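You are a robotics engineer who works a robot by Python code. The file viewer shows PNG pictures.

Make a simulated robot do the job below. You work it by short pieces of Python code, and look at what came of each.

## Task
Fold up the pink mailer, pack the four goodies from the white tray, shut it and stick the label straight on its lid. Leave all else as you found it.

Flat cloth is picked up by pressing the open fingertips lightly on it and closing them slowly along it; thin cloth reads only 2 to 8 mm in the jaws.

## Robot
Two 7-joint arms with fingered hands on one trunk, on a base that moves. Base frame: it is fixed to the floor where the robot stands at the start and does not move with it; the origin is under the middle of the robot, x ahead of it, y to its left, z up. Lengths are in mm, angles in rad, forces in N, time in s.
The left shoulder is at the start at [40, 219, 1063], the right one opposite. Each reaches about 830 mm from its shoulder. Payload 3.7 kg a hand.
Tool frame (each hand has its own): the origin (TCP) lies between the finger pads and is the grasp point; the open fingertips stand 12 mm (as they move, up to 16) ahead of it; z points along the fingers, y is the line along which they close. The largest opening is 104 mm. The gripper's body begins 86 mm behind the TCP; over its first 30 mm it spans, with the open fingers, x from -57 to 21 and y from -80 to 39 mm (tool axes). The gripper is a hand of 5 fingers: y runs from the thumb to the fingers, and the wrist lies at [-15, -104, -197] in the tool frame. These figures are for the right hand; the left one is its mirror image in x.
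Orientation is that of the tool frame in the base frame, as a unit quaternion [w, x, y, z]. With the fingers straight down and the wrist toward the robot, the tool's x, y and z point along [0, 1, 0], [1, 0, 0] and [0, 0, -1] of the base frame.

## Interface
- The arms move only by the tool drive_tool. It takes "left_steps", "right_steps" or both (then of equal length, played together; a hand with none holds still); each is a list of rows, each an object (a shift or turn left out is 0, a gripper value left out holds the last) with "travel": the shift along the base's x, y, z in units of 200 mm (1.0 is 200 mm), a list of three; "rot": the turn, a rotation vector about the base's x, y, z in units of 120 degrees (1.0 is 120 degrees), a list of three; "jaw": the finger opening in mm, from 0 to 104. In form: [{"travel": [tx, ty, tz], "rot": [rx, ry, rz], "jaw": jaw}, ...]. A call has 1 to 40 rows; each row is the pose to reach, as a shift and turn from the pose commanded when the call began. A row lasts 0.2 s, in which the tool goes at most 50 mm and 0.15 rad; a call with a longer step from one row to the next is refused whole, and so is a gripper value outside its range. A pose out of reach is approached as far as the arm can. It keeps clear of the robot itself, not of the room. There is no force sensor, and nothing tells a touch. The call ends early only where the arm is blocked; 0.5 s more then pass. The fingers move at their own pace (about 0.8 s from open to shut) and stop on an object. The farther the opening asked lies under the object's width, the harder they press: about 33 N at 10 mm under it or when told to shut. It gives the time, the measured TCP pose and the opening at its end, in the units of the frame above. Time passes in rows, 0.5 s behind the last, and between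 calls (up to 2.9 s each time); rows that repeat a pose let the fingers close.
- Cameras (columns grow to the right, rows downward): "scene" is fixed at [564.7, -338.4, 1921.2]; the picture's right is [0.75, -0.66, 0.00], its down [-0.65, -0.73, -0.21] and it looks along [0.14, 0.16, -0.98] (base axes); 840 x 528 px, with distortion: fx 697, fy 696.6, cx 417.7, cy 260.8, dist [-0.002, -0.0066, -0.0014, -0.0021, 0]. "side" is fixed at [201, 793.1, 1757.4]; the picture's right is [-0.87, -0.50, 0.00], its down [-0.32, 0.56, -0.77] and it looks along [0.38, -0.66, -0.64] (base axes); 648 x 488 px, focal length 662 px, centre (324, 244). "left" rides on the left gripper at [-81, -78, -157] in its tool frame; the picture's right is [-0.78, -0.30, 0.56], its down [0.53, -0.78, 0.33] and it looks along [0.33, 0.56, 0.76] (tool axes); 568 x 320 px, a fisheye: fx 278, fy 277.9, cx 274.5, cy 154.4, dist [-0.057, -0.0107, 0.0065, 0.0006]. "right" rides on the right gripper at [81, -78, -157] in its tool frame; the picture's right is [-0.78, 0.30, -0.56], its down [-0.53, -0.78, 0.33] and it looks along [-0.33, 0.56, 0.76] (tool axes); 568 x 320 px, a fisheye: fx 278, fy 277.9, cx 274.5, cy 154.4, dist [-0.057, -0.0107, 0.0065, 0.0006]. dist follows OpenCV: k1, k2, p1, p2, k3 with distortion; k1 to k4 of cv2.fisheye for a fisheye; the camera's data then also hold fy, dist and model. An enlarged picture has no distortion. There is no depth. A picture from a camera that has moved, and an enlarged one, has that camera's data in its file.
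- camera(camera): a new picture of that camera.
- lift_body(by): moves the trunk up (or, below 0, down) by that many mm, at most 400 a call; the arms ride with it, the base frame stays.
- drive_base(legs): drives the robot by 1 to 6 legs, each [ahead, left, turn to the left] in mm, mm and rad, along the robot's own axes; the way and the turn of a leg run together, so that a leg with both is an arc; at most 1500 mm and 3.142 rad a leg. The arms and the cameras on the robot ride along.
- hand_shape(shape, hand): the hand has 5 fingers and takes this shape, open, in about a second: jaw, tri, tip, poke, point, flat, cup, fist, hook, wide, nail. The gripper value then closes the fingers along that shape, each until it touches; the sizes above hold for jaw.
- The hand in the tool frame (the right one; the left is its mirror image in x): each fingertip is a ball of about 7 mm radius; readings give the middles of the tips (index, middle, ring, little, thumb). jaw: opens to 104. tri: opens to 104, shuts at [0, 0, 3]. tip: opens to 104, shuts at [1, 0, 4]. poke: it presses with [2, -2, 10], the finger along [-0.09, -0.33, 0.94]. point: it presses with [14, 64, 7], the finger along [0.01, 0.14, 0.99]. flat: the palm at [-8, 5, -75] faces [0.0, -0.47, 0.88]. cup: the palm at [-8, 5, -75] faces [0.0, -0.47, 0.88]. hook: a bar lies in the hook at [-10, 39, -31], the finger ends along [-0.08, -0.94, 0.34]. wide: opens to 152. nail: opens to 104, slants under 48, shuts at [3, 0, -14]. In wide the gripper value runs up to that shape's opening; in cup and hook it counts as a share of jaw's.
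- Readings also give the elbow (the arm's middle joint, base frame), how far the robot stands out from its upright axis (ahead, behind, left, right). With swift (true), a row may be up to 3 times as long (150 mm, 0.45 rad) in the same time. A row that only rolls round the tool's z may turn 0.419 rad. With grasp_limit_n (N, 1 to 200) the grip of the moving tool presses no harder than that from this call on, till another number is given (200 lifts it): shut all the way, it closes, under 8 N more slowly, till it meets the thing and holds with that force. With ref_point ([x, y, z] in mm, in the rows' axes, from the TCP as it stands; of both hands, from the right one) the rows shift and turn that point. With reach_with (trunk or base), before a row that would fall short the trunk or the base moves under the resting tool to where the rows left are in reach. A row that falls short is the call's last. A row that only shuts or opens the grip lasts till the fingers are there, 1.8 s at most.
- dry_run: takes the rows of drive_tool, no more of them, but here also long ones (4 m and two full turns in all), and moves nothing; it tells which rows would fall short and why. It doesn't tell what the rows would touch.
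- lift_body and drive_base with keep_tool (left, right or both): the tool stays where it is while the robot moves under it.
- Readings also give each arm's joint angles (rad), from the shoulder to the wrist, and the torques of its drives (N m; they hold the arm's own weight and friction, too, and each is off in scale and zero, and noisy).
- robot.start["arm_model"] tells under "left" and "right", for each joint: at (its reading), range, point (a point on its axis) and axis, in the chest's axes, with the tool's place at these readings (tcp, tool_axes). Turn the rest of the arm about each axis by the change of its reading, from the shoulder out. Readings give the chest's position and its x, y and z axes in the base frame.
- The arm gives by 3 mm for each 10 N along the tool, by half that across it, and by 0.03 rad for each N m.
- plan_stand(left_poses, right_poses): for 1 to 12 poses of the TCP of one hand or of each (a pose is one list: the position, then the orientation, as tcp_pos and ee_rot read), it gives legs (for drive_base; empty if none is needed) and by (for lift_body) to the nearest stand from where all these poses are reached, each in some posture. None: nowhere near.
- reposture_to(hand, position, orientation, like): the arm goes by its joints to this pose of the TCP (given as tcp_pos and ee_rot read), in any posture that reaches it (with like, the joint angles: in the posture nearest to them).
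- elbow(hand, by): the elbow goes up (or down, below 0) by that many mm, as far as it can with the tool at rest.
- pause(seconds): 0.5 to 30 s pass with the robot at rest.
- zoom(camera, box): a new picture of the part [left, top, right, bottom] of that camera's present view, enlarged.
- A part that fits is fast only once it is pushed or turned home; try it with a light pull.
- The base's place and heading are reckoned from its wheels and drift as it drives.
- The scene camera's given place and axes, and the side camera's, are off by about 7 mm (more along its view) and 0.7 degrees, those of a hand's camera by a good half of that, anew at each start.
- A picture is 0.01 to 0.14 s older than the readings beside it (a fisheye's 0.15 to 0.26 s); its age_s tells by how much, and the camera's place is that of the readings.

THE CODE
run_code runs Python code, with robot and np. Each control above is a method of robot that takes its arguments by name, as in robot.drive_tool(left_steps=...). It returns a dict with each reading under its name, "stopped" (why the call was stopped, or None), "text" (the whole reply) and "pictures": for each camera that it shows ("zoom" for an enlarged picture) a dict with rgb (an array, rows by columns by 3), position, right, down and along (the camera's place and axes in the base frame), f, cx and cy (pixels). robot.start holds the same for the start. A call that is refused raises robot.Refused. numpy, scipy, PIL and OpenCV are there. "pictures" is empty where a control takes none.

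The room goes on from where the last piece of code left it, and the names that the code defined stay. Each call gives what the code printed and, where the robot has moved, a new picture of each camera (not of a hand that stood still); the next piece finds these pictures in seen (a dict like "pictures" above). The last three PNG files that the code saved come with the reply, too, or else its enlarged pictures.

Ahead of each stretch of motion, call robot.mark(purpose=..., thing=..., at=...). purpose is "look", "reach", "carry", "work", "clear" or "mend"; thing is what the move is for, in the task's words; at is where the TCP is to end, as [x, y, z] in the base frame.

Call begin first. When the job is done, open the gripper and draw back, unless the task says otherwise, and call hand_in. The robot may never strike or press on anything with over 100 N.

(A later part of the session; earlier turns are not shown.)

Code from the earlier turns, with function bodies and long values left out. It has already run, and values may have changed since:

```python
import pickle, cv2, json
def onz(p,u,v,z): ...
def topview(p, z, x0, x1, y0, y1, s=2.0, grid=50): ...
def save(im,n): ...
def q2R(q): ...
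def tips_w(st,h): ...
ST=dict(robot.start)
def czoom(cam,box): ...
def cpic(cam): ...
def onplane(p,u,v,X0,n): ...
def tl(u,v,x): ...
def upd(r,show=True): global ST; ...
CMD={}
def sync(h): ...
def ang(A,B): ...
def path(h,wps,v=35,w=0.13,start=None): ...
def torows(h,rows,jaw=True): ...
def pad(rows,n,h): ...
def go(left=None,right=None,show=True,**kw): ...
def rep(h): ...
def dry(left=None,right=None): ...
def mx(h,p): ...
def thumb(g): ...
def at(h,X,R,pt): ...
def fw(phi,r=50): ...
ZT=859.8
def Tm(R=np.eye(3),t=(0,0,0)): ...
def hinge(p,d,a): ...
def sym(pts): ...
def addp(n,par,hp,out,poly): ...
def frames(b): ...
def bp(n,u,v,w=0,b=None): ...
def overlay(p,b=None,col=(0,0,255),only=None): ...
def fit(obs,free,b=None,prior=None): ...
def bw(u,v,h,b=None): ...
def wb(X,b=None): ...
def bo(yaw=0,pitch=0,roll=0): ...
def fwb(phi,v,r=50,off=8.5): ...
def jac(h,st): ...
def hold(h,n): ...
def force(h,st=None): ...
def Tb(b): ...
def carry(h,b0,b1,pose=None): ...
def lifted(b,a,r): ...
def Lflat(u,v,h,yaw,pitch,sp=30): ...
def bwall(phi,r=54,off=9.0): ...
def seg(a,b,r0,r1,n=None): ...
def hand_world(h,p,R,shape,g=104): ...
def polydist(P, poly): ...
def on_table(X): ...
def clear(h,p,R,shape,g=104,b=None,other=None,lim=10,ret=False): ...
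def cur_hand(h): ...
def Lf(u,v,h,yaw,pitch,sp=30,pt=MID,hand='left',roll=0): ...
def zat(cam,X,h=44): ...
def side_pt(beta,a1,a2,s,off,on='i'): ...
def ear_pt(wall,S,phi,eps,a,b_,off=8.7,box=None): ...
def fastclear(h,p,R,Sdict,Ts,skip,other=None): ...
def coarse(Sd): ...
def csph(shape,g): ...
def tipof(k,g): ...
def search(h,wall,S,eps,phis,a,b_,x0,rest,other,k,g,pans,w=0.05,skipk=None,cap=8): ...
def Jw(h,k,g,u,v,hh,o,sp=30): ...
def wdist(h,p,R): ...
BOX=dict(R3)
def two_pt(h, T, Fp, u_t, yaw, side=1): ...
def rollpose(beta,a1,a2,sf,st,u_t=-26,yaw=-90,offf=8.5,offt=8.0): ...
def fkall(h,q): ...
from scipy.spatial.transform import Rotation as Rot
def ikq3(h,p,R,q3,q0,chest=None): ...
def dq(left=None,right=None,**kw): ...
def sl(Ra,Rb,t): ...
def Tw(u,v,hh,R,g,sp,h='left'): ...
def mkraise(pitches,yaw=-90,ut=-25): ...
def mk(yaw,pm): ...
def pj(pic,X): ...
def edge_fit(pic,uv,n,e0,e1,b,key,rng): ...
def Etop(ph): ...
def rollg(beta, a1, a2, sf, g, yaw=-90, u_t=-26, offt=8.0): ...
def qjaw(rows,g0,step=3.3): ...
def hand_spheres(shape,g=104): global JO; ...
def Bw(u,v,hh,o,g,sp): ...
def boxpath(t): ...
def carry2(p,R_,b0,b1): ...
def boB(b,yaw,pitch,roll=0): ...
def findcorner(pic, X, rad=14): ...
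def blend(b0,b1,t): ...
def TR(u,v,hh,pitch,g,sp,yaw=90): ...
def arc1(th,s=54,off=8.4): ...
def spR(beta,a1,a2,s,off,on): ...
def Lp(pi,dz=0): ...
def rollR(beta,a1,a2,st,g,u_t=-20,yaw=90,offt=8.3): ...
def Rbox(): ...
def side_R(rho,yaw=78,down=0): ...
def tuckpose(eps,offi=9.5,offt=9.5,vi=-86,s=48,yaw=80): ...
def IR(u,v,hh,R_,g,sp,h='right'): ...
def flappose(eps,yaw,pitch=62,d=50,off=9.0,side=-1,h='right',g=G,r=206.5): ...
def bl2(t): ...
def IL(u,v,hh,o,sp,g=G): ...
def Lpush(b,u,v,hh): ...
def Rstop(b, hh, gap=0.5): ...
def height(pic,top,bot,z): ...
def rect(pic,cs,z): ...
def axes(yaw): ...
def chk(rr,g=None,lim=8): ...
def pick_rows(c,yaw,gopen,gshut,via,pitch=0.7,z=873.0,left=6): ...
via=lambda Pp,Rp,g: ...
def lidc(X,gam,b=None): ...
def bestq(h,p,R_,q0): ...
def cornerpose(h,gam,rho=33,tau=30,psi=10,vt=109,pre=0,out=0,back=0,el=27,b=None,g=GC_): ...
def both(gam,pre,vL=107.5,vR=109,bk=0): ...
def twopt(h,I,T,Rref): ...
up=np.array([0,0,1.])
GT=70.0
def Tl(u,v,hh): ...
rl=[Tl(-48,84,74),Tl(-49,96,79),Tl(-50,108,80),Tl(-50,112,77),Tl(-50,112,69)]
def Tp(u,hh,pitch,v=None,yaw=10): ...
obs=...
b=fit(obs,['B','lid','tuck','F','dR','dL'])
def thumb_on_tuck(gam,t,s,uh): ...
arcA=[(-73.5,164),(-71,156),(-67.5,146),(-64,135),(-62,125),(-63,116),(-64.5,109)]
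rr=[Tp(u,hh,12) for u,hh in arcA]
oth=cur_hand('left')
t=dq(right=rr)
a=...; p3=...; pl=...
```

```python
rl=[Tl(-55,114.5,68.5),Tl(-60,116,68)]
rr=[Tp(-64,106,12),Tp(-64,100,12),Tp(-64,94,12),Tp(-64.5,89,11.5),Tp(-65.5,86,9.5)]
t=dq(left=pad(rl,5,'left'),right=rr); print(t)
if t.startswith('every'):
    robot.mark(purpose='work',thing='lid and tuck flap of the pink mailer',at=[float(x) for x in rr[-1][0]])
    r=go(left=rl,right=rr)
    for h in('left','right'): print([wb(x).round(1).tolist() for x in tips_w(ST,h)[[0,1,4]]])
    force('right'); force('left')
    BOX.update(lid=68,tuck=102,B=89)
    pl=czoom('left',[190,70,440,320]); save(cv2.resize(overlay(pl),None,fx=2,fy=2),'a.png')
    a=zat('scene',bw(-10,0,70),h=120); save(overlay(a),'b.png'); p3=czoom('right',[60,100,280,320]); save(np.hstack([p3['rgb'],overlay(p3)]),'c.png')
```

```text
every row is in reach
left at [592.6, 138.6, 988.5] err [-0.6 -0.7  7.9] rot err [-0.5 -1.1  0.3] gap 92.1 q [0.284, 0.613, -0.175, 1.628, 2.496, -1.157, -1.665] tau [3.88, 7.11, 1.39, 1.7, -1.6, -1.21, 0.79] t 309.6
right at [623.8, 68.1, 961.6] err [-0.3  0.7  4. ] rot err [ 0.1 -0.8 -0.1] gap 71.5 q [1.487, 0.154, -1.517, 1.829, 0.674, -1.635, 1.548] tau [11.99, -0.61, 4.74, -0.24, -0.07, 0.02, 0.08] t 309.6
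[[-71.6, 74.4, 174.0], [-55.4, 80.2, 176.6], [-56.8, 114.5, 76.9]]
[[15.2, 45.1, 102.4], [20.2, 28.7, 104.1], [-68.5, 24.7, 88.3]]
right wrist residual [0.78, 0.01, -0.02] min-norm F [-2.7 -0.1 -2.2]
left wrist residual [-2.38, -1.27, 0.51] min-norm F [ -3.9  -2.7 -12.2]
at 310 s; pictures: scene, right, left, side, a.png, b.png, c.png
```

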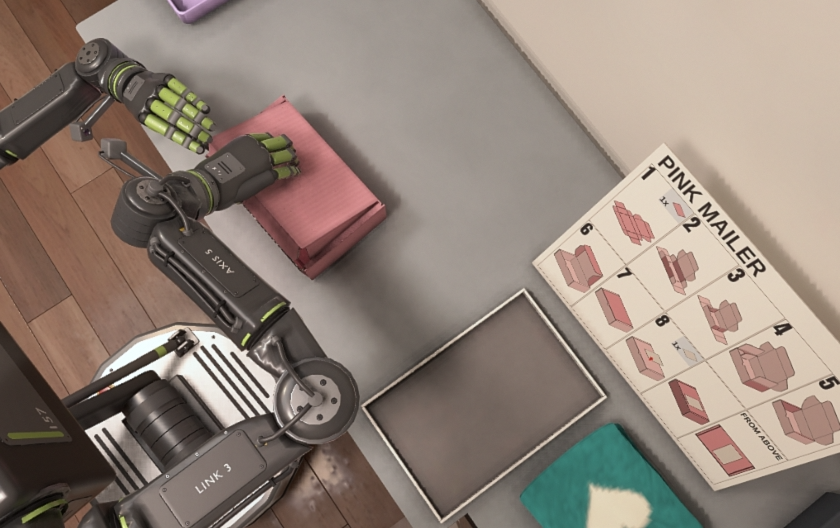

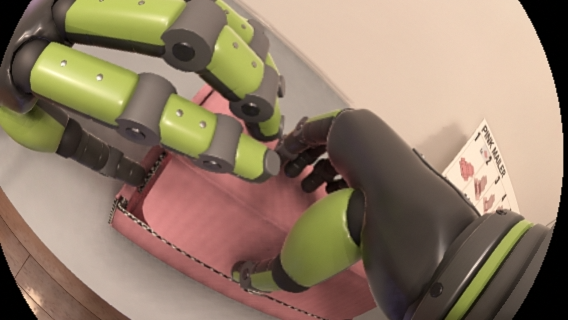

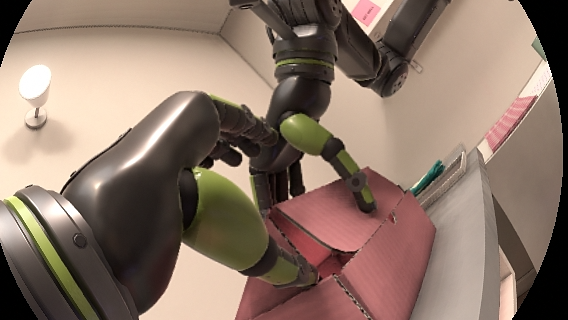

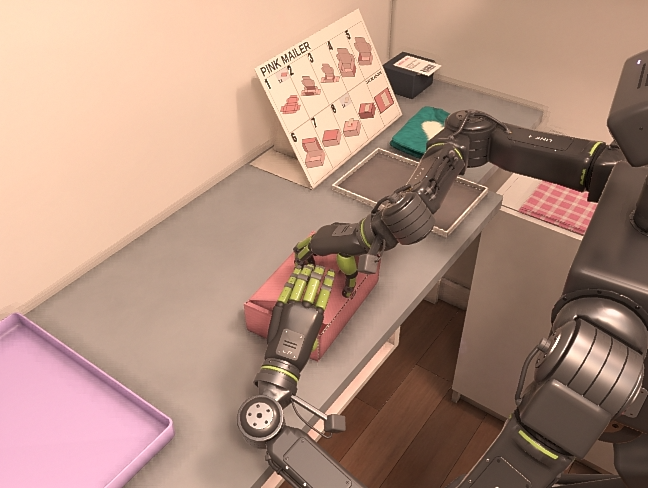

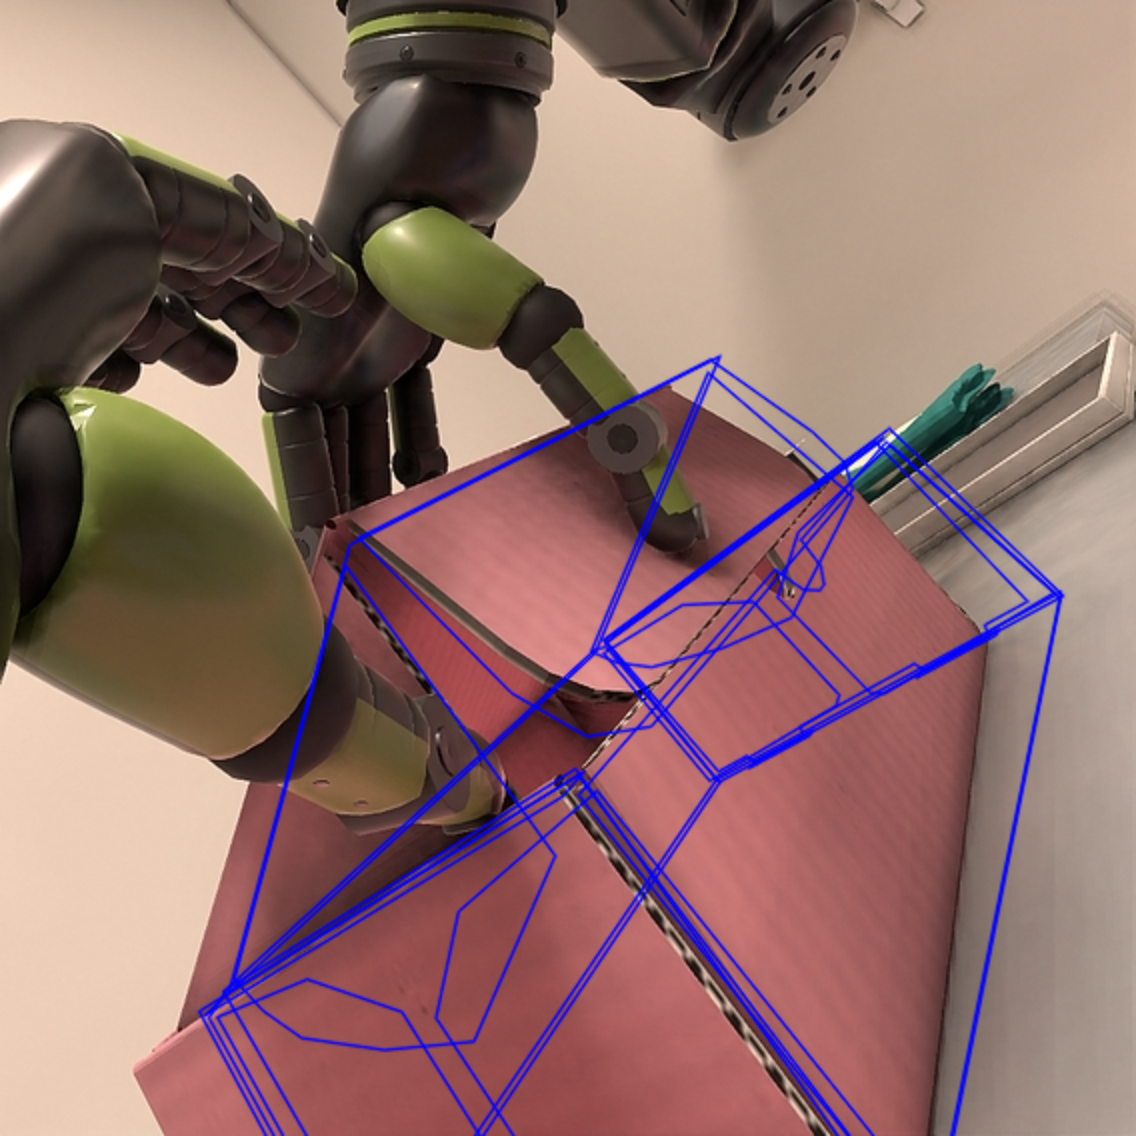

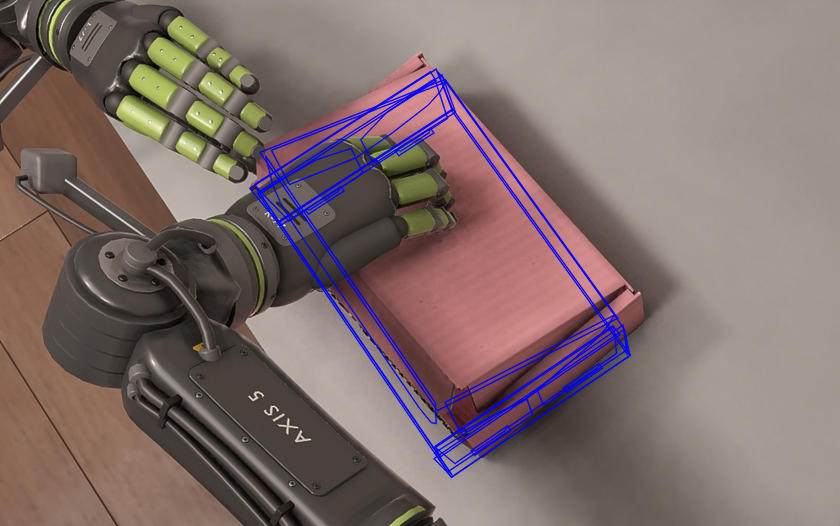

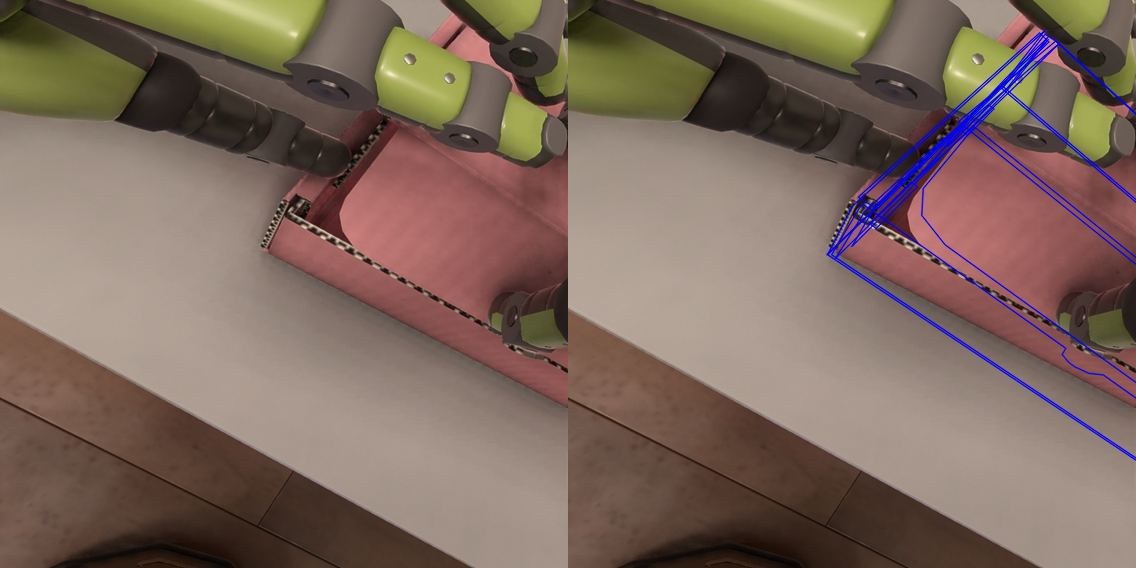

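```python
q1=czoom('left',[310,195,410,295]); q2=czoom('right',[125,195,265,320]); q3=zat('scene',bw(-62,-95,70),h=24); q4=zat('side',bw(-66,-30,68),h=34)
save(np.hstack([q1['rgb'],q2['rgb']]),'a.png'); save(q3['rgb'],'b.png'); save(q4['rgb'],'c.png')
```

```text
at 310 s; pictures: a.png, b.png, c.png
```

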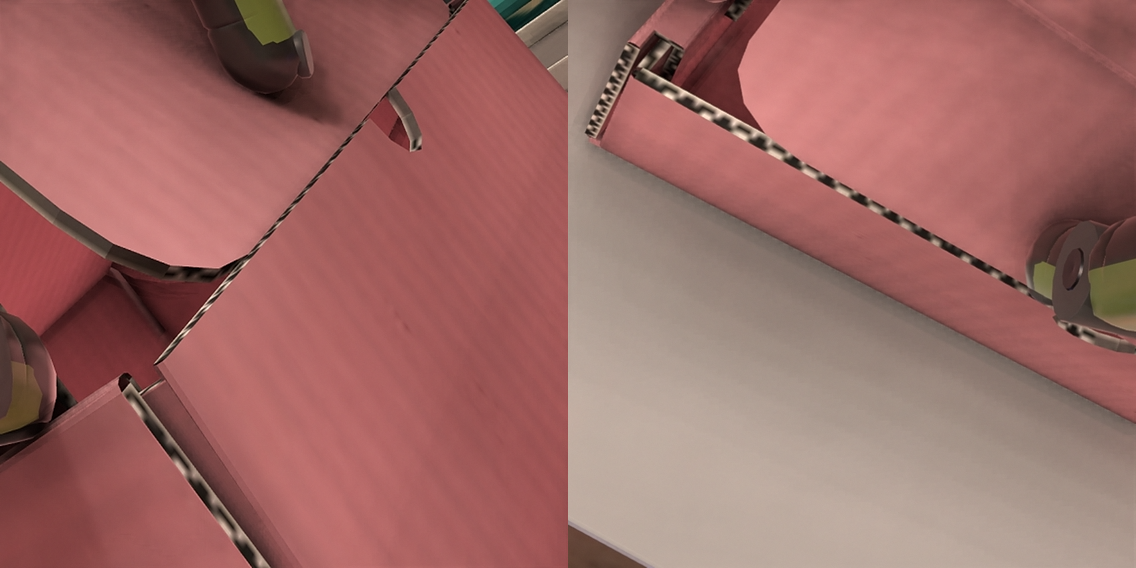

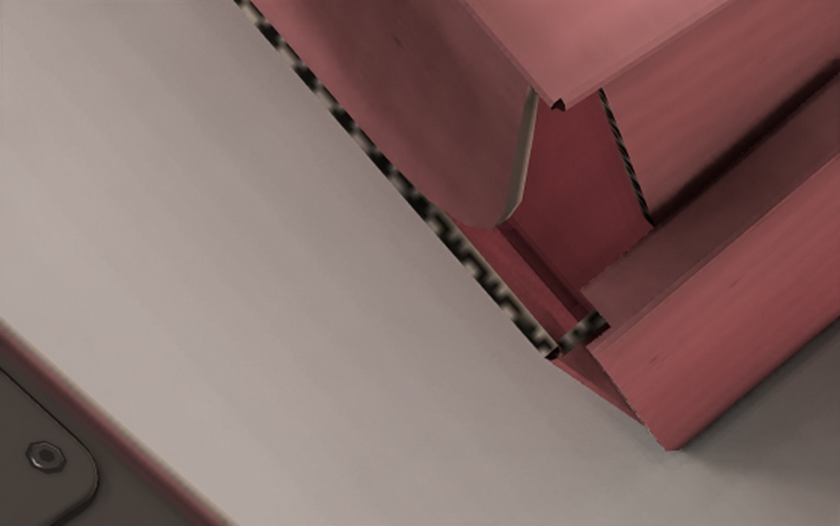

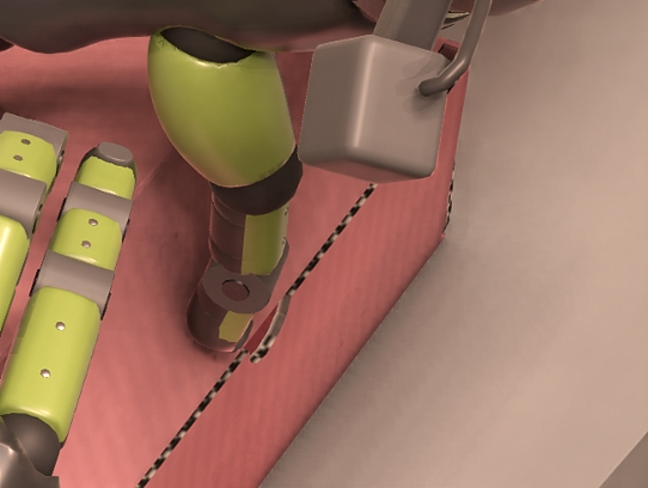

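```python
obs=[(a,421,55,'B',(144.5,113.5,-1.2)),(a,644,316,'base',(76,-118.4,-1.2)),(q3,671,449,'base',(-76,-118.4,-1.2)),(q3,559,105,'lid',(287.7,-105,-1.2)),(q3,553,353,'F',(-142.4,-113.5,-1.2)),
(pl,331/2,522/2,'lid',(287.7,105,-1.2)),(pl,135/2,1072/2,'oL',(76,185,-2)),(q1,157,363,'F',(-142.4,113.5,-2.4)),(pl,832/2,472/2,'F',(-142.4,-113.5,-1.2)),(pl,988/2,645/2,'base',(-76,-115,-1.2)),(q2,640-568,73,'F',(-142.4,113.5,-1.2)),(q2,592-568,143,'base',(-76,117,-1.2)),(pl,669/2,386/2,'lid',(287.7,-105,-1.2)),
(q1,107,253,'tuck',(329,100.2,-1.2)),(q1,166,274,'tuck',(343,94,-1.2)),(q3,514,208,'tuck',(329,-100.2,-1.2)),(q2,738-568,70,'tuck',(329,100.2,-2.4)),(a,626,289,'B',(144.5,-113.5,-1.2))]
b0=dict(BOX); b0.update(yaw=0,x=655,y=45)
b=fit(obs,['x','y','yaw','B','lid','tuck','F'],b=b0); BOX.update(b)
print('hinge',wb(bp('lid',144.5,0,-1.2)),'fold',wb(bp('lid',287.7,0,-1.2)),'tip',wb(bp('tuck',349.8,0,-2.4)),'front top',wb(bp('F',-142.4,50,0)))
for h in('left','right'): print([wb(x).round(1).tolist() for x in tips_w(ST,h)[[0,1,4]]]); print(clear(h,np.array(ST[h+'_tcp_pos']),q2R(ST[h+'_ee_rot']),'jaw',CMD[h][2],lim=6))
save(np.hstack([overlay(q1),overlay(q2)]),'a.png'); save(overlay(q3),'b.png')
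q5=czoom('left',[262,235,347,320]); q6=czoom('right',[110,130,190,210]); save(np.hstack([q5['rgb'],q6['rgb']]),'c.png')
```

```text
{'x': np.float64(659.8), 'y': np.float64(41.4), 'yaw': np.float64(-0.2), 'B': np.float64(95.0), 'lid': np.float64(60.9), 'tuck': np.float64(96.4), 'F': np.float64(87.8)} res [1.7 3.6 1.5 1.1 2.8 1.7 0.9 2.9 2.4 2.9 2.4 3.5 1.6 5.4 1.9 0.9 4.3 4.3]
hinge [70.  0. 67.] fold [-60.6  -0.  125.4] tip [-80.6   0.   66.6] front top [-77.3  50.   65.1]
[[-77.8, 73.8, 174.0], [-61.1, 77.8, 176.6], [-58.9, 112.1, 76.9]]
t/dL:-2 t/sL:-1 t/oL:-0 t/iL:1 t/eFL:4
[[5.4, 35.5, 102.4], [8.7, 18.7, 104.1], [-80.0, 24.0, 88.3]]
t/tuck:-4 i/lid:-2 m/lid:-2 r/lid:2
at 310 s; pictures: a.png, b.png, c.png
```

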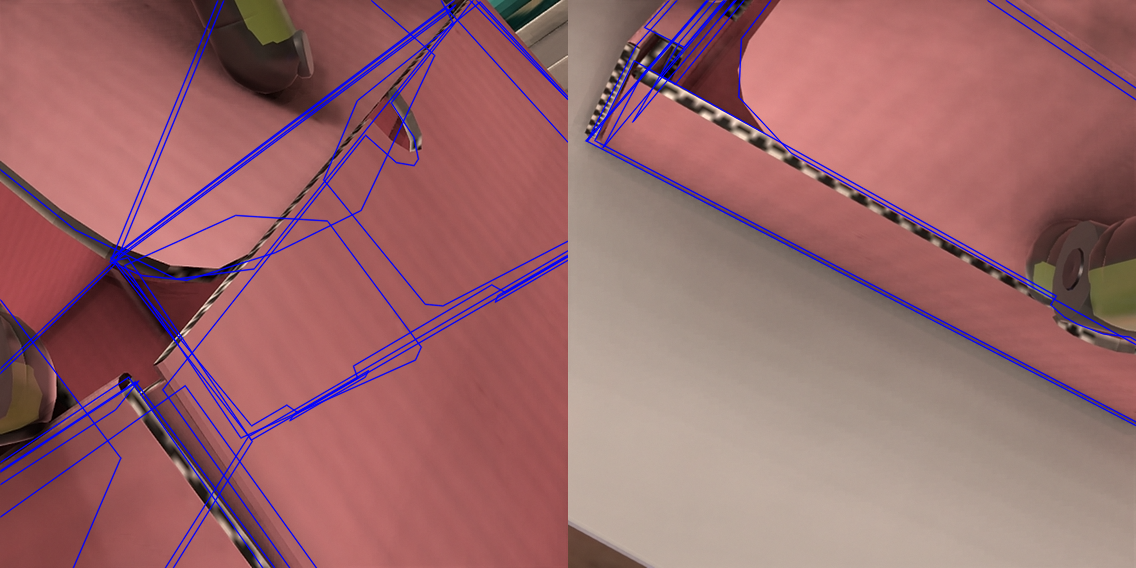

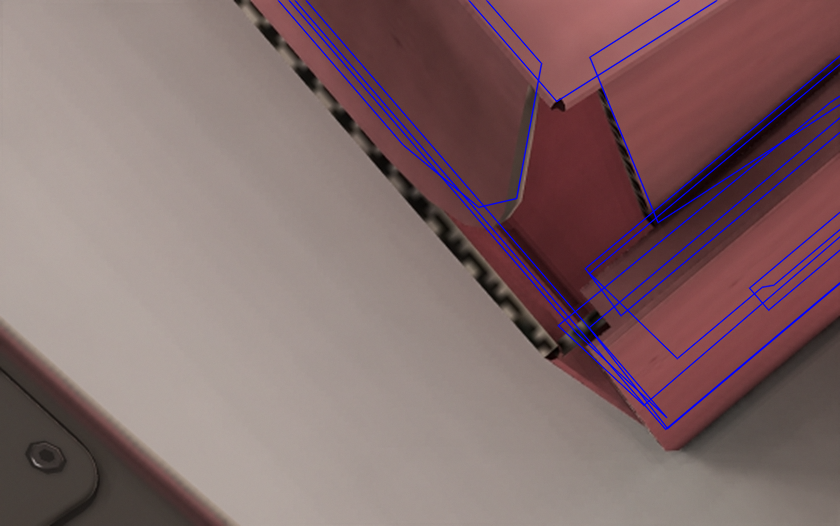

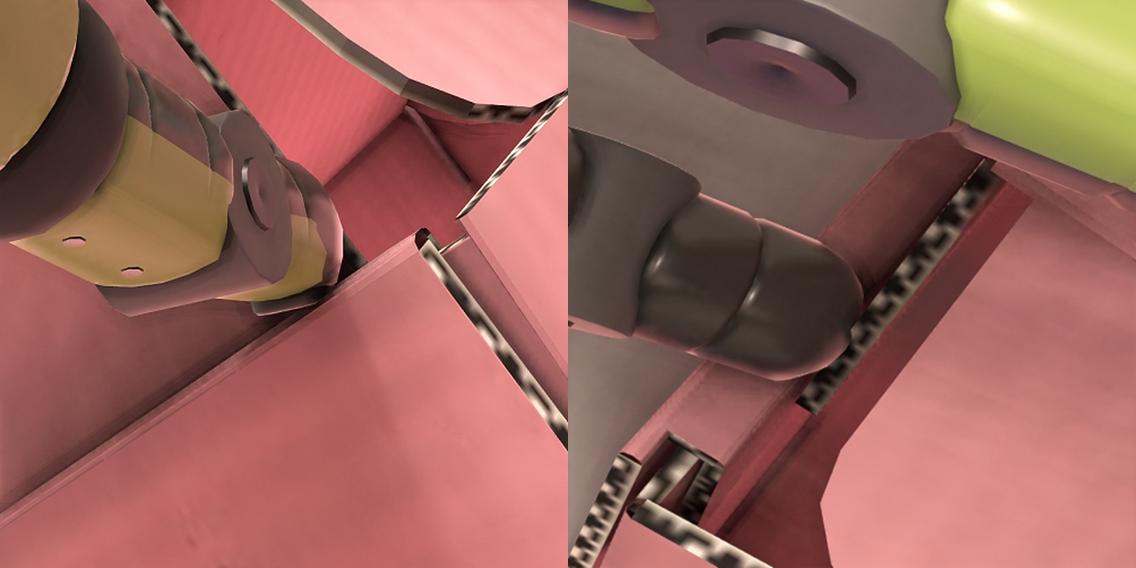

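```python
pR,RR_,gR=CMD['right']; F0=pR+RR_@tipof('m',GT); vax=bw(0,1,0)-bw(0,0,0)
def rock(a_,d=(0,0,0)):
    Q=Rot.from_rotvec(-vax*np.radians(a_)).as_matrix(); return F0+Q@(pR-F0)+np.array(d,float),Q@RR_,GT
rr=[rock(3.5),rock(6.5,(0.5,0,0))]
for r_ in rr: print(wb(r_[0]+r_[1]@tipof('t',GT)).round(1),wb(r_[0]+r_[1]@tipof('m',GT)).round(1),[x for x in clear('right',r_[0],r_[1],'jaw',GT,other=cur_hand('left'),ret=True) if 'other' in x[2] or x[2]=='F'][:2])
print(wb(pR+RR_@tipof('t',GT)))
t=dq(right=rr); print(t)
if t.startswith('every'):
    robot.mark(purpose='work',thing='tuck flap of the pink mailer',at=[float(x) for x in rr[-1][0]])
    r=go(right=rr)
    for h in('left','right'): print([wb(x).round(1).tolist() for x in tips_w(ST,h)[[0,1,4]]])
    force('right')
    q1=czoom('left',[310,195,410,295]); q2=czoom('right',[125,195,265,320]); q3=zat('scene',bw(-62,-95,70),h=24)
    save(np.hstack([q1['rgb'],q2['rgb']]),'a.png'); save(overlay(q3),'b.png')
```

```text
[-76.2  23.   80.9] [ 6.6 17.8 98.2] [(np.float64(6.999521768794412), 't', 'F'), (np.float64(27.92749229694864), 'palm', 'other m')]
[-74.6  23.   76.6] [ 7.1 17.8 98.2] [(np.float64(3.1451218667900083), 't', 'F'), (np.float64(26.76352069816772), 'palm', 'other m')]
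[-77.1  23.   86. ]
every row is in reach
right at [624.1, 67.7, 955.5] err [-1.1  0.3  2.7] rot err [ 0.1 -0.2  0.2] gap 70.9 q [1.471, 0.157, -1.58, 1.885, 0.541, -1.648, 1.611] tau [13.57, 0.47, 5.62, -0.71, -0.71, -0.25, 0.06] t 310.6
[[-77.2, 76.3, 176.1], [-60.5, 80.4, 178.8], [-61.6, 114.2, 78.8]]
[[4.7, 34.7, 101.1], [7.6, 18.2, 100.9], [-79.0, 22.6, 77.4]]
right wrist residual [0.21, -0.2, -0.04] min-norm F [-0.5 -1.  -0.6]
at 311 s; pictures: scene, right, side, a.png, b.png
```

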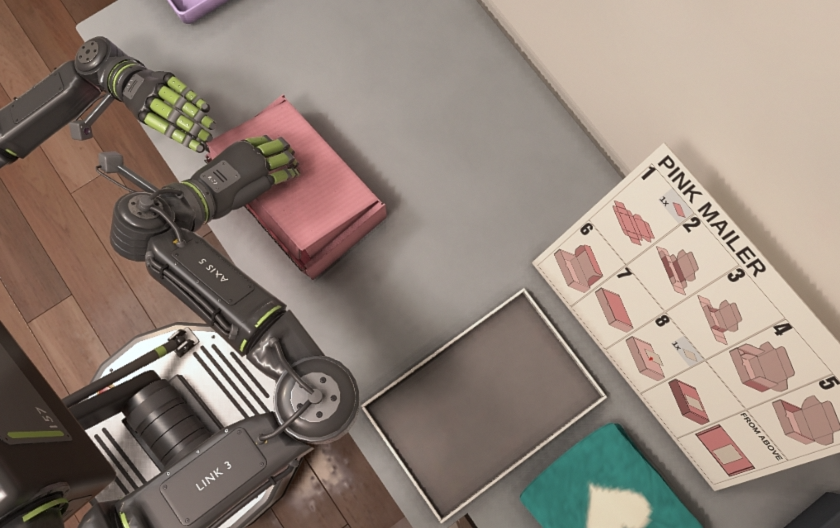

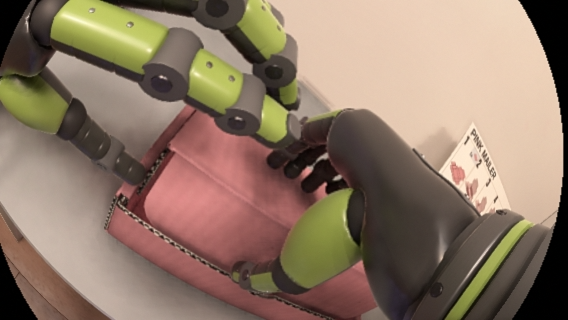

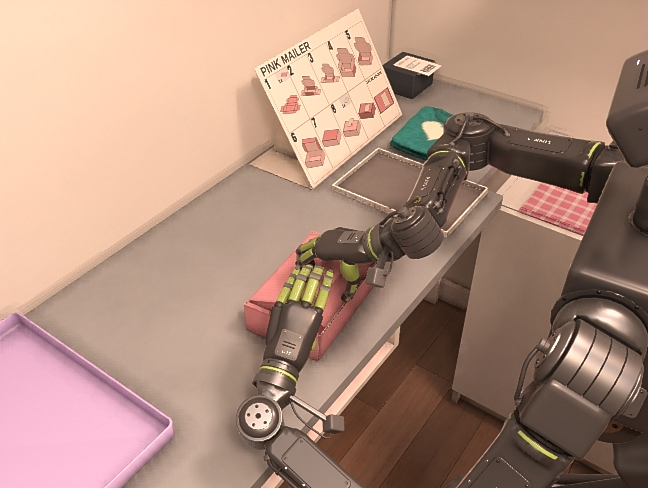

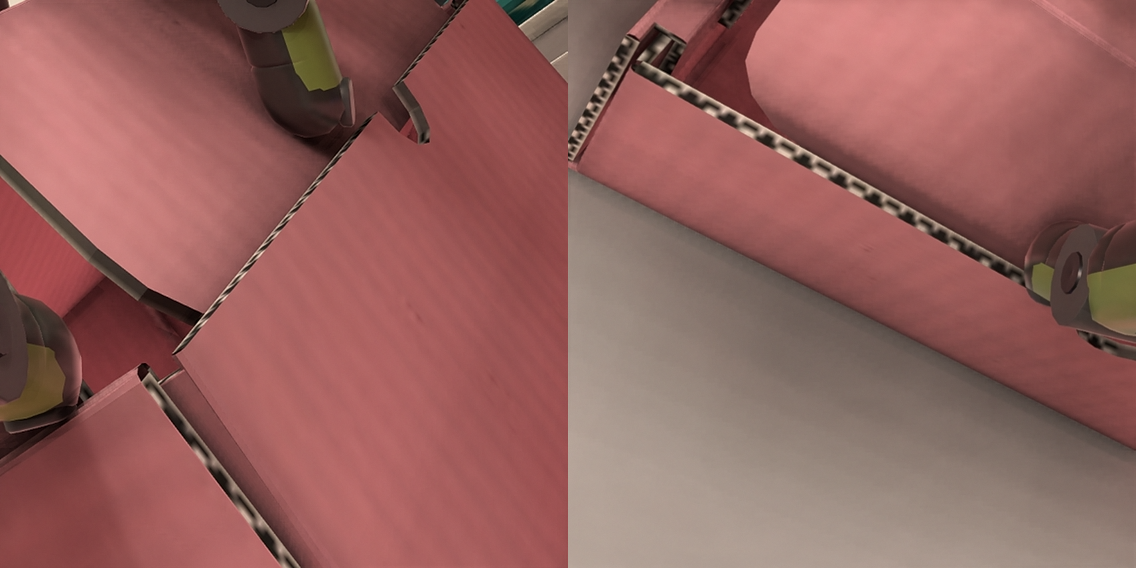

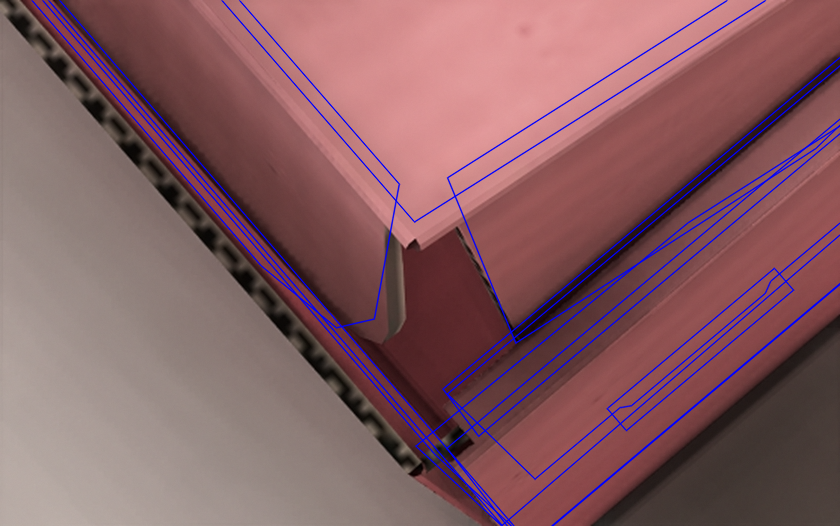

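```python
BOX.update(lid=63,tuck=101)
def Fp(u,hh,pitch,v=18,yaw=4): R_=bo(yaw,pitch); return at('right',bw(u,v,hh),R_,tipof('m',GT)),R_,GT
print(wb(CMD['right'][0]),wb(Fp(7.1,98.2,16)[0]),np.degrees(ang(CMD['right'][1],Fp(7,98,16)[1])))
rr=[Fp(6,91,10),Fp(0,86,5),Fp(-14,82,3,16,3),Fp(-32,77,2,14,2),Fp(-48,71,2,12,1),Fp(-52,66,2,12,1)]
pL,RL1,gL=CMD['left']; dv=vax
rl=[tuple(CMD['left'])]+[(pL+up*z_+dv*k,RL1,gL) for z_,k in[(6,0),(18,8),(34,24),(50,44),(60,58)]]
for l,r_ in zip(rl,rr): print(wb(r_[0]+r_[1]@tipof('t',GT)).round(0),[(round(x[0]),x[1],x[2]) for x in clear('right',r_[0],r_[1],'jaw',GT,other=hand_world('left',l[0],l[1],'jaw',gL),ret=True) if 'other' in x[2] or x[2]=='F'][:2])
t=dq(left=rl,right=rr); print(t)
if t.startswith('every'):
    robot.mark(purpose='work',thing='lid of the pink mailer (press shut)',at=[float(x) for x in rr[-1][0]])
    r=go(left=rl,right=rr)
    print([wb(x).round(1).tolist() for x in tips_w(ST,'right')[[0,1,4]]]); force('right')
    BOX.update(lid=88,tuck=88,B=93)
    pl=czoom('left',[230,140,410,320]); p3=czoom('right',[80,100,300,320]); save(np.hstack([overlay(pl),p3['rgb']]),'a.png')
    a=zat('scene',bw(0,0,70),h=100); save(overlay(a),'b.png'); s_=zat('side',bw(0,0,50),h=80); save(s_['rgb'],'c.png')
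```

```text
[-34.7  25.9  90.5] [-34.7  26.1  90.6] 0.45278320100316033
[-78.  23.  78.] [(4, 't', 'F'), (29, 'palm', 'other m')]
[-84.  23.  80.] [(7, 't', 'F'), (28, 'palm', 'other m')]
[-98.  23.  79.] [(15, 't', 'F'), (35, 'palm', 'other i')]
[-116.   22.   76.] [(30, 't', 'F'), (39, 'i', 'F')]
[-132.   22.   70.] [(22, 'i', 'F'), (23, 'm', 'F')]
[-136.   22.   65.] [(17, 'i', 'F'), (18, 'm', 'F')]
every row is in reach
left at [592.1, 195.9, 1043.4] err [-1.3 -1.4  2.8] rot err [0.  0.2 0.3] gap 91.9 q [0.319, 0.707, -0.044, 1.634, 2.534, -1.222, -1.499] tau [11.85, 5.66, 5.39, 4.61, 1.0, 0.09, 0.27] t 312.5
right at [568.7, 65.4, 936.0] err [2.7 1.4 5.2] rot err [ 0.2 -1.6 -0.3] gap 71.3 q [1.422, 0.131, -1.517, 1.925, 0.737, -1.763, 1.67] tau [9.33, -1.91, 2.52, 0.28, 1.08, 0.11, 0.05] t 312.5
[[-48.6, 30.8, 72.1], [-46.8, 13.5, 73.6], [-133.7, 23.6, 67.6]]
right wrist residual [1.84, 0.17, -0.04] min-norm F [-7.1 -0.2 -4.4]
at 312 s; pictures: scene, right, left, side, a.png, b.png, c.png
```

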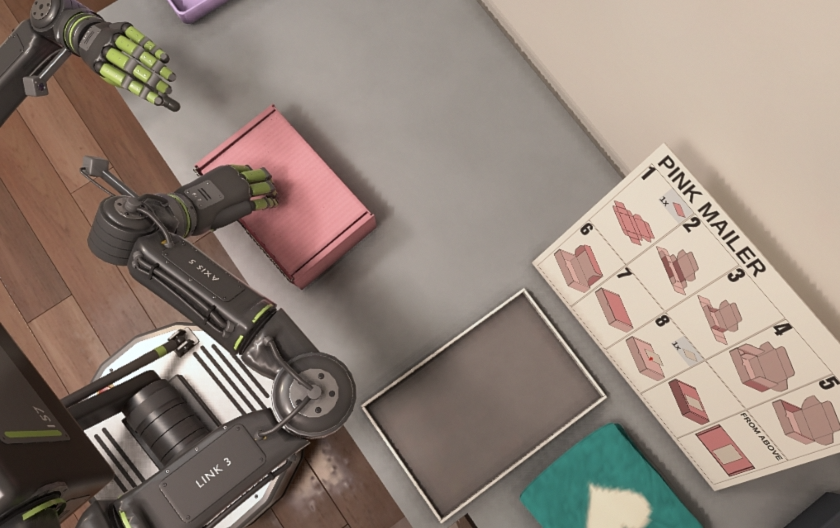

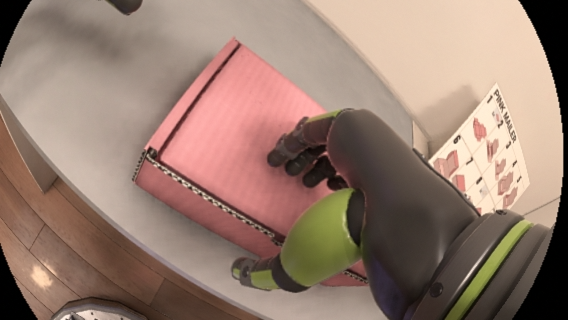

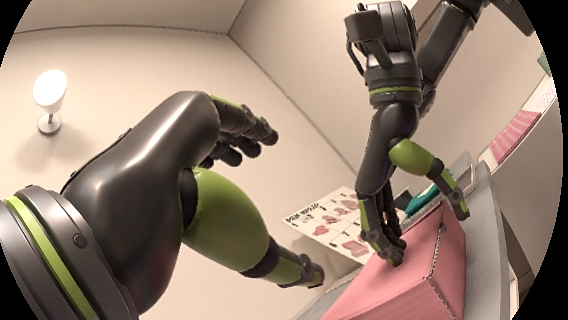

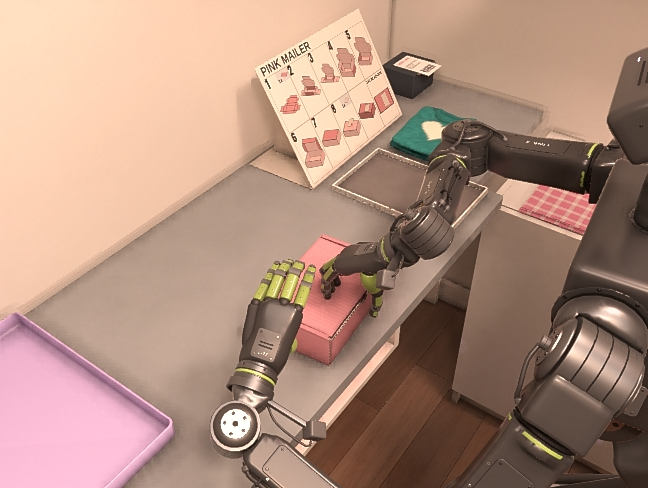

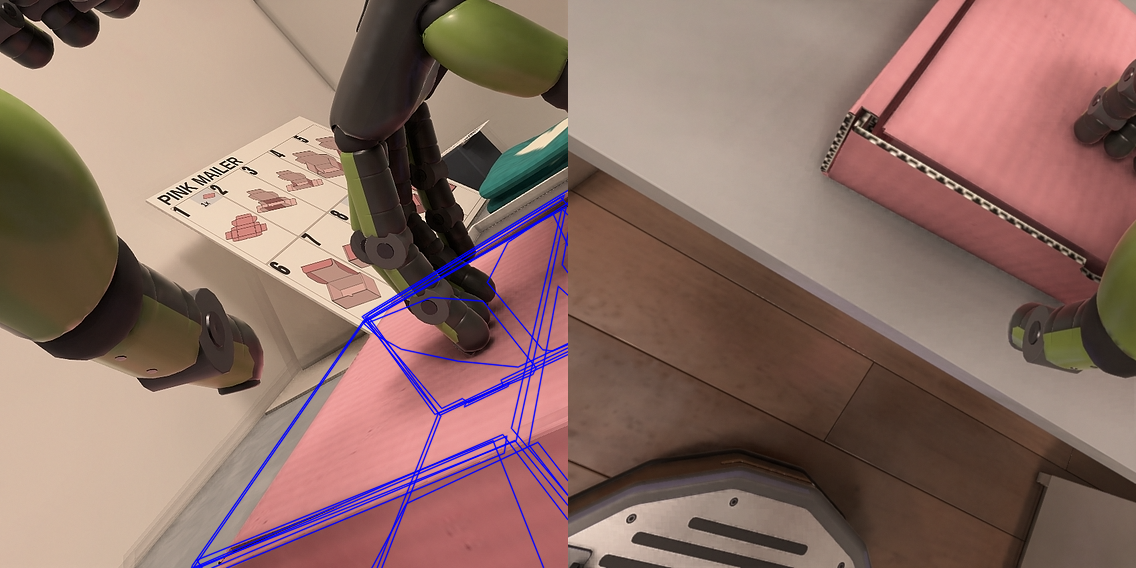

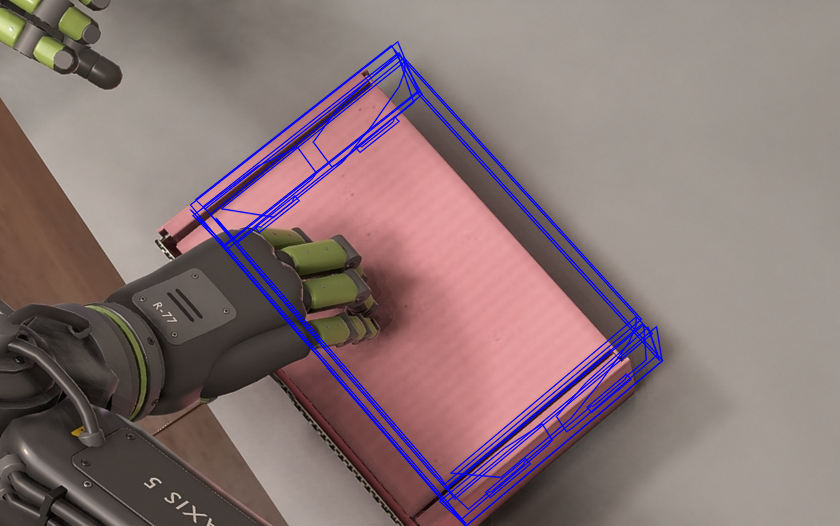

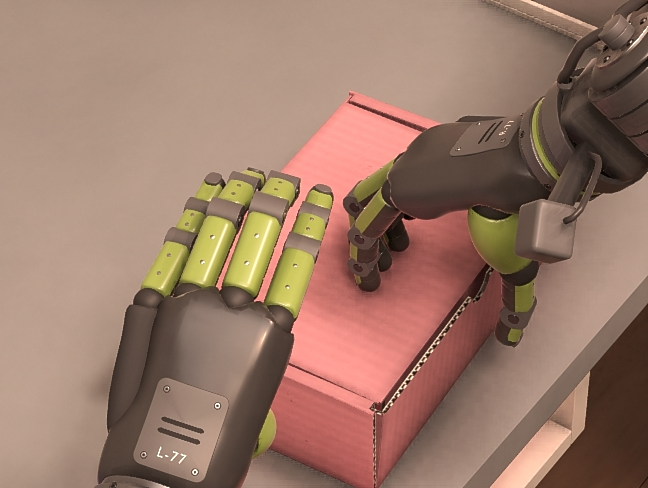

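```python
c1=czoom('scene',[620,315,780,490]); save(c1['rgb'],'a.png')
c2=czoom('side',[380,40,460,110]); save(c2['rgb'],'b.png')
c3=czoom('side',[330,40,410,130]); save(c3['rgb'],'c.png')
print(c1['rgb'].shape,c2['rgb'].shape,c3['rgb'].shape)
```

```text
(526, 840, 3) (488, 648, 3) (488, 648, 3)
at 312 s; pictures: a.png, b.png, c.png
```

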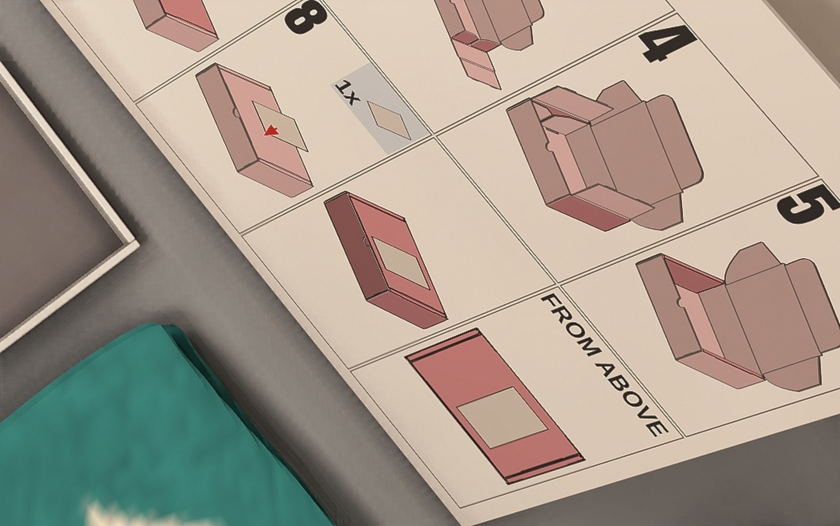

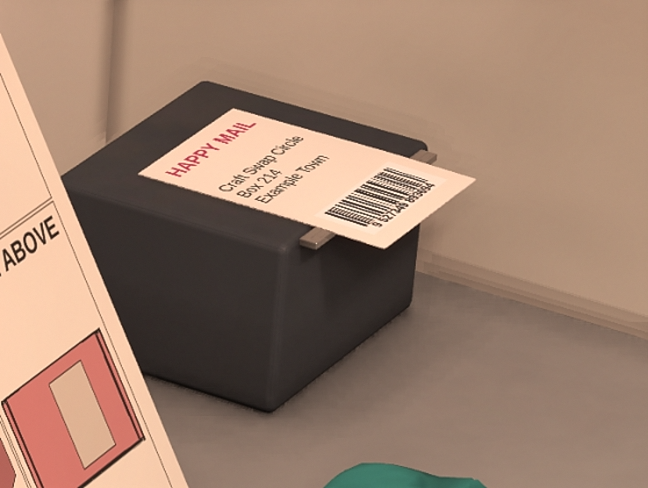

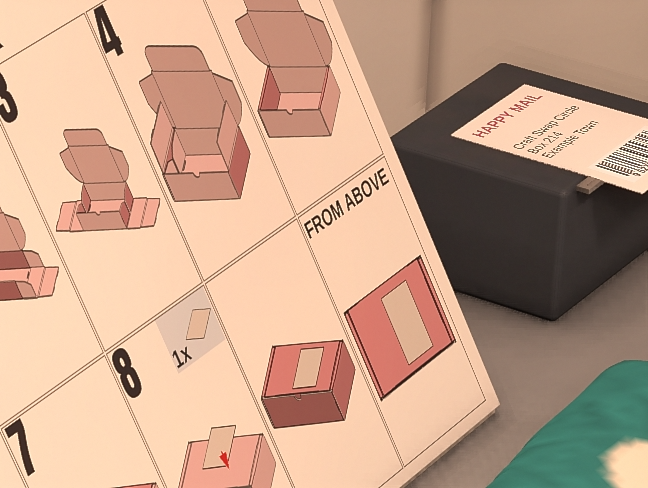

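```python
c4=czoom('scene',[685,412,765,488]); save(c4['rgb'],'a.png')
H_=cv2.getPerspectiveTransform(np.float32([(477,328),(585,459),(508,484),(405,357)]),np.float32([(77,118),(77,-118),(-78,-118),(-78,118)]))
print(cv2.perspectiveTransform(np.float32([[(514,386),(548,427),(492,449),(457,405)]]),H_).round(1))
a=zat('scene',bw(-22,0,70),h=110); save(a['rgb'],'b.png')
w=cpic('side'); save(cv2.resize(w['rgb'][0:488,330:648],None,fx=2,fy=2),'c.png')
```

```text
[[[ 60.2  18. ]
  [ 60.6 -56.1]
  [-57.6 -59.9]
  [-56.3  20.9]]]
at 312 s; pictures: a.png, b.png, c.png
```

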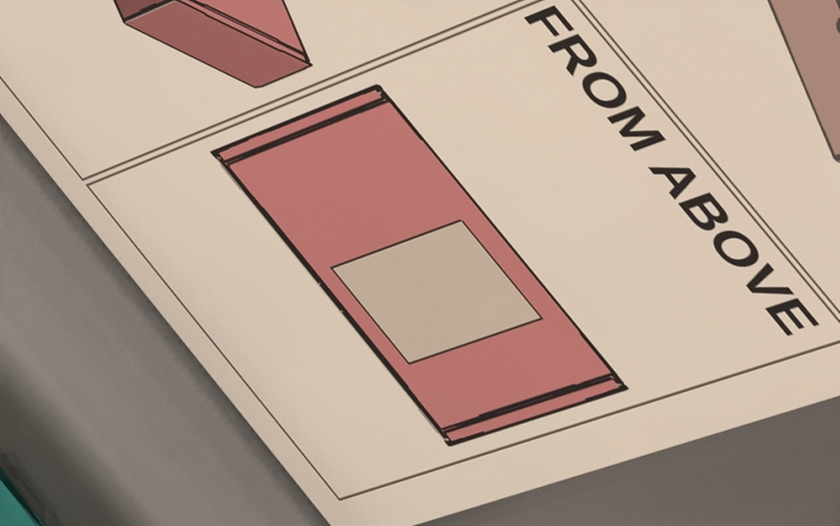

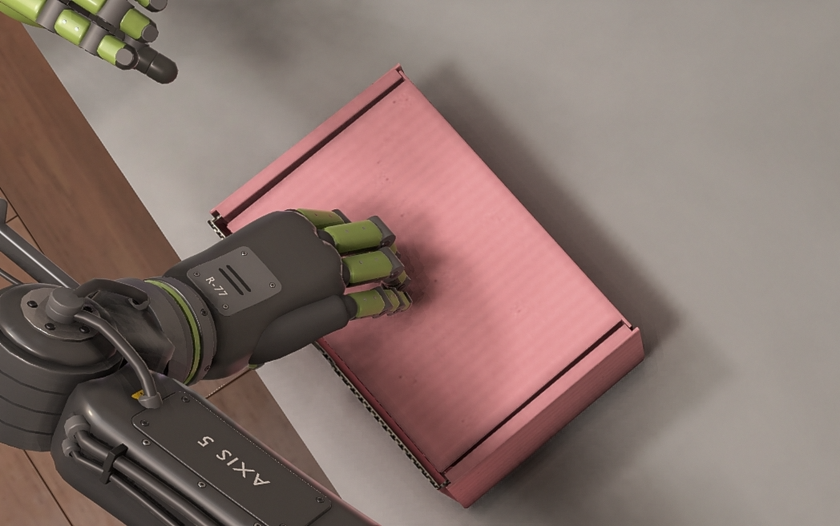

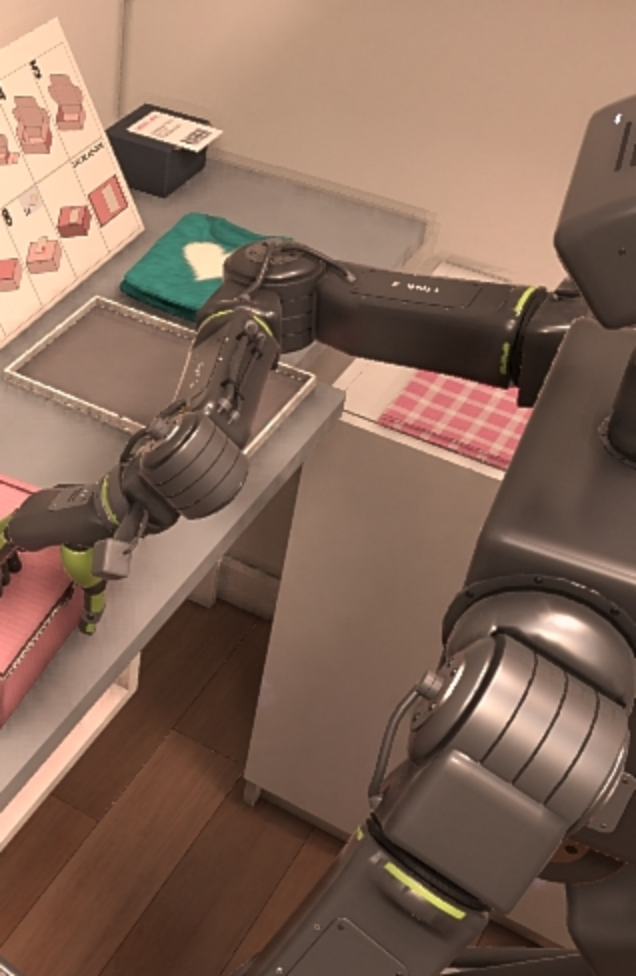

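```python
H_=cv2.getPerspectiveTransform(np.float32([(379,86),(628,389),(449,445),(212,152)]),np.float32([(77,118),(77,-118),(-78,-118),(-78,118)]))
LT=cv2.perspectiveTransform(np.float32([[(462,220),(542,319),(409,363),(332,268)]]),H_)[0]; print(LT.round(1),LT.mean(0))
print({k:v for k,v in ST.items() if not k.startswith(('left_','right_'))})
S=lambda x,y:(330+x/2,y/2)
print('cab foot',onz(w,*S(250,803),0),'cab bottom edge',onz(w,*S(247,778),45),onz(w,*S(355,828),45))
for z_ in(820,840,860): print(z_,'cab top',onz(w,*S(339,416),z_),onz(w,*S(500,477),z_))
print('desk corner',onz(w,*S(344,390),ZT),'far',onz(w,*S(430,218),ZT),'near',onz(w,*S(100,668),ZT))
print('shirt',[onz(w,*S(*p),885).round(0) for p in[(190,213),(128,280),(290,240)]])
save(topview(w,ZT,300,1100,-1100,-300,s=1.0,grid=100),'a.png')
sc=cpic('scene'); save(topview(sc,0,-300,700,-700,400,s=0.8,grid=100),'b.png')
pr=cpic('right'); save(topview(pr,0,-100,700,-700,400,s=0.8,grid=100),'c.png')
```

```text
[[ 58.7  18.5]
 [ 57.9 -58.5]
 [-59.1 -58.3]
 [-59.1  17.7]] [ -0.4 -20.1]
{'stopped': None, 't': 312.5, "left joints allow a turn about the tool's z of": [2.094, -1.571], "right joints allow a turn about the tool's z of": [1.396, -3.84], 'trunk travel left (down, up)': [-387.0, 84.0], 'robot x, y, heading': [139.5, -2.0, -0.003], 'stands out': [499.0, 352.0, 493.0, 298.0], 'chest position': [141.1, 2.1, 1150.0], 'chest axes': [[1.0, -0.0037, -0.0006], [0.0037, 1.0, -0.0013], [0.0006, 0.0013, 1.0]]}
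cab foot [ 489.9 -532.2    0. ] cab bottom edge [ 504.2 -541.2   45. ] [ 325.4 -534.2   45. ]
820 cab top [ 464.  -480.6  820. ] [ 273.1 -459.8  820. ]
840 cab top [ 458.2 -453.3  840. ] [ 271.5 -433.   840. ]
860 cab top [ 452.5 -426.1  860. ] [ 269.8 -406.2  860. ]
desk corner [ 463.6 -477.1  859.8] far [ 490.1 -926.4  859.8] near [518.2  45.5 859.8]
shirt [array([ 768., -734.,  885.]), array([ 767., -536.,  885.]), array([ 625., -730.,  885.])]
at 312 s; pictures: a.png, b.png, c.png
```

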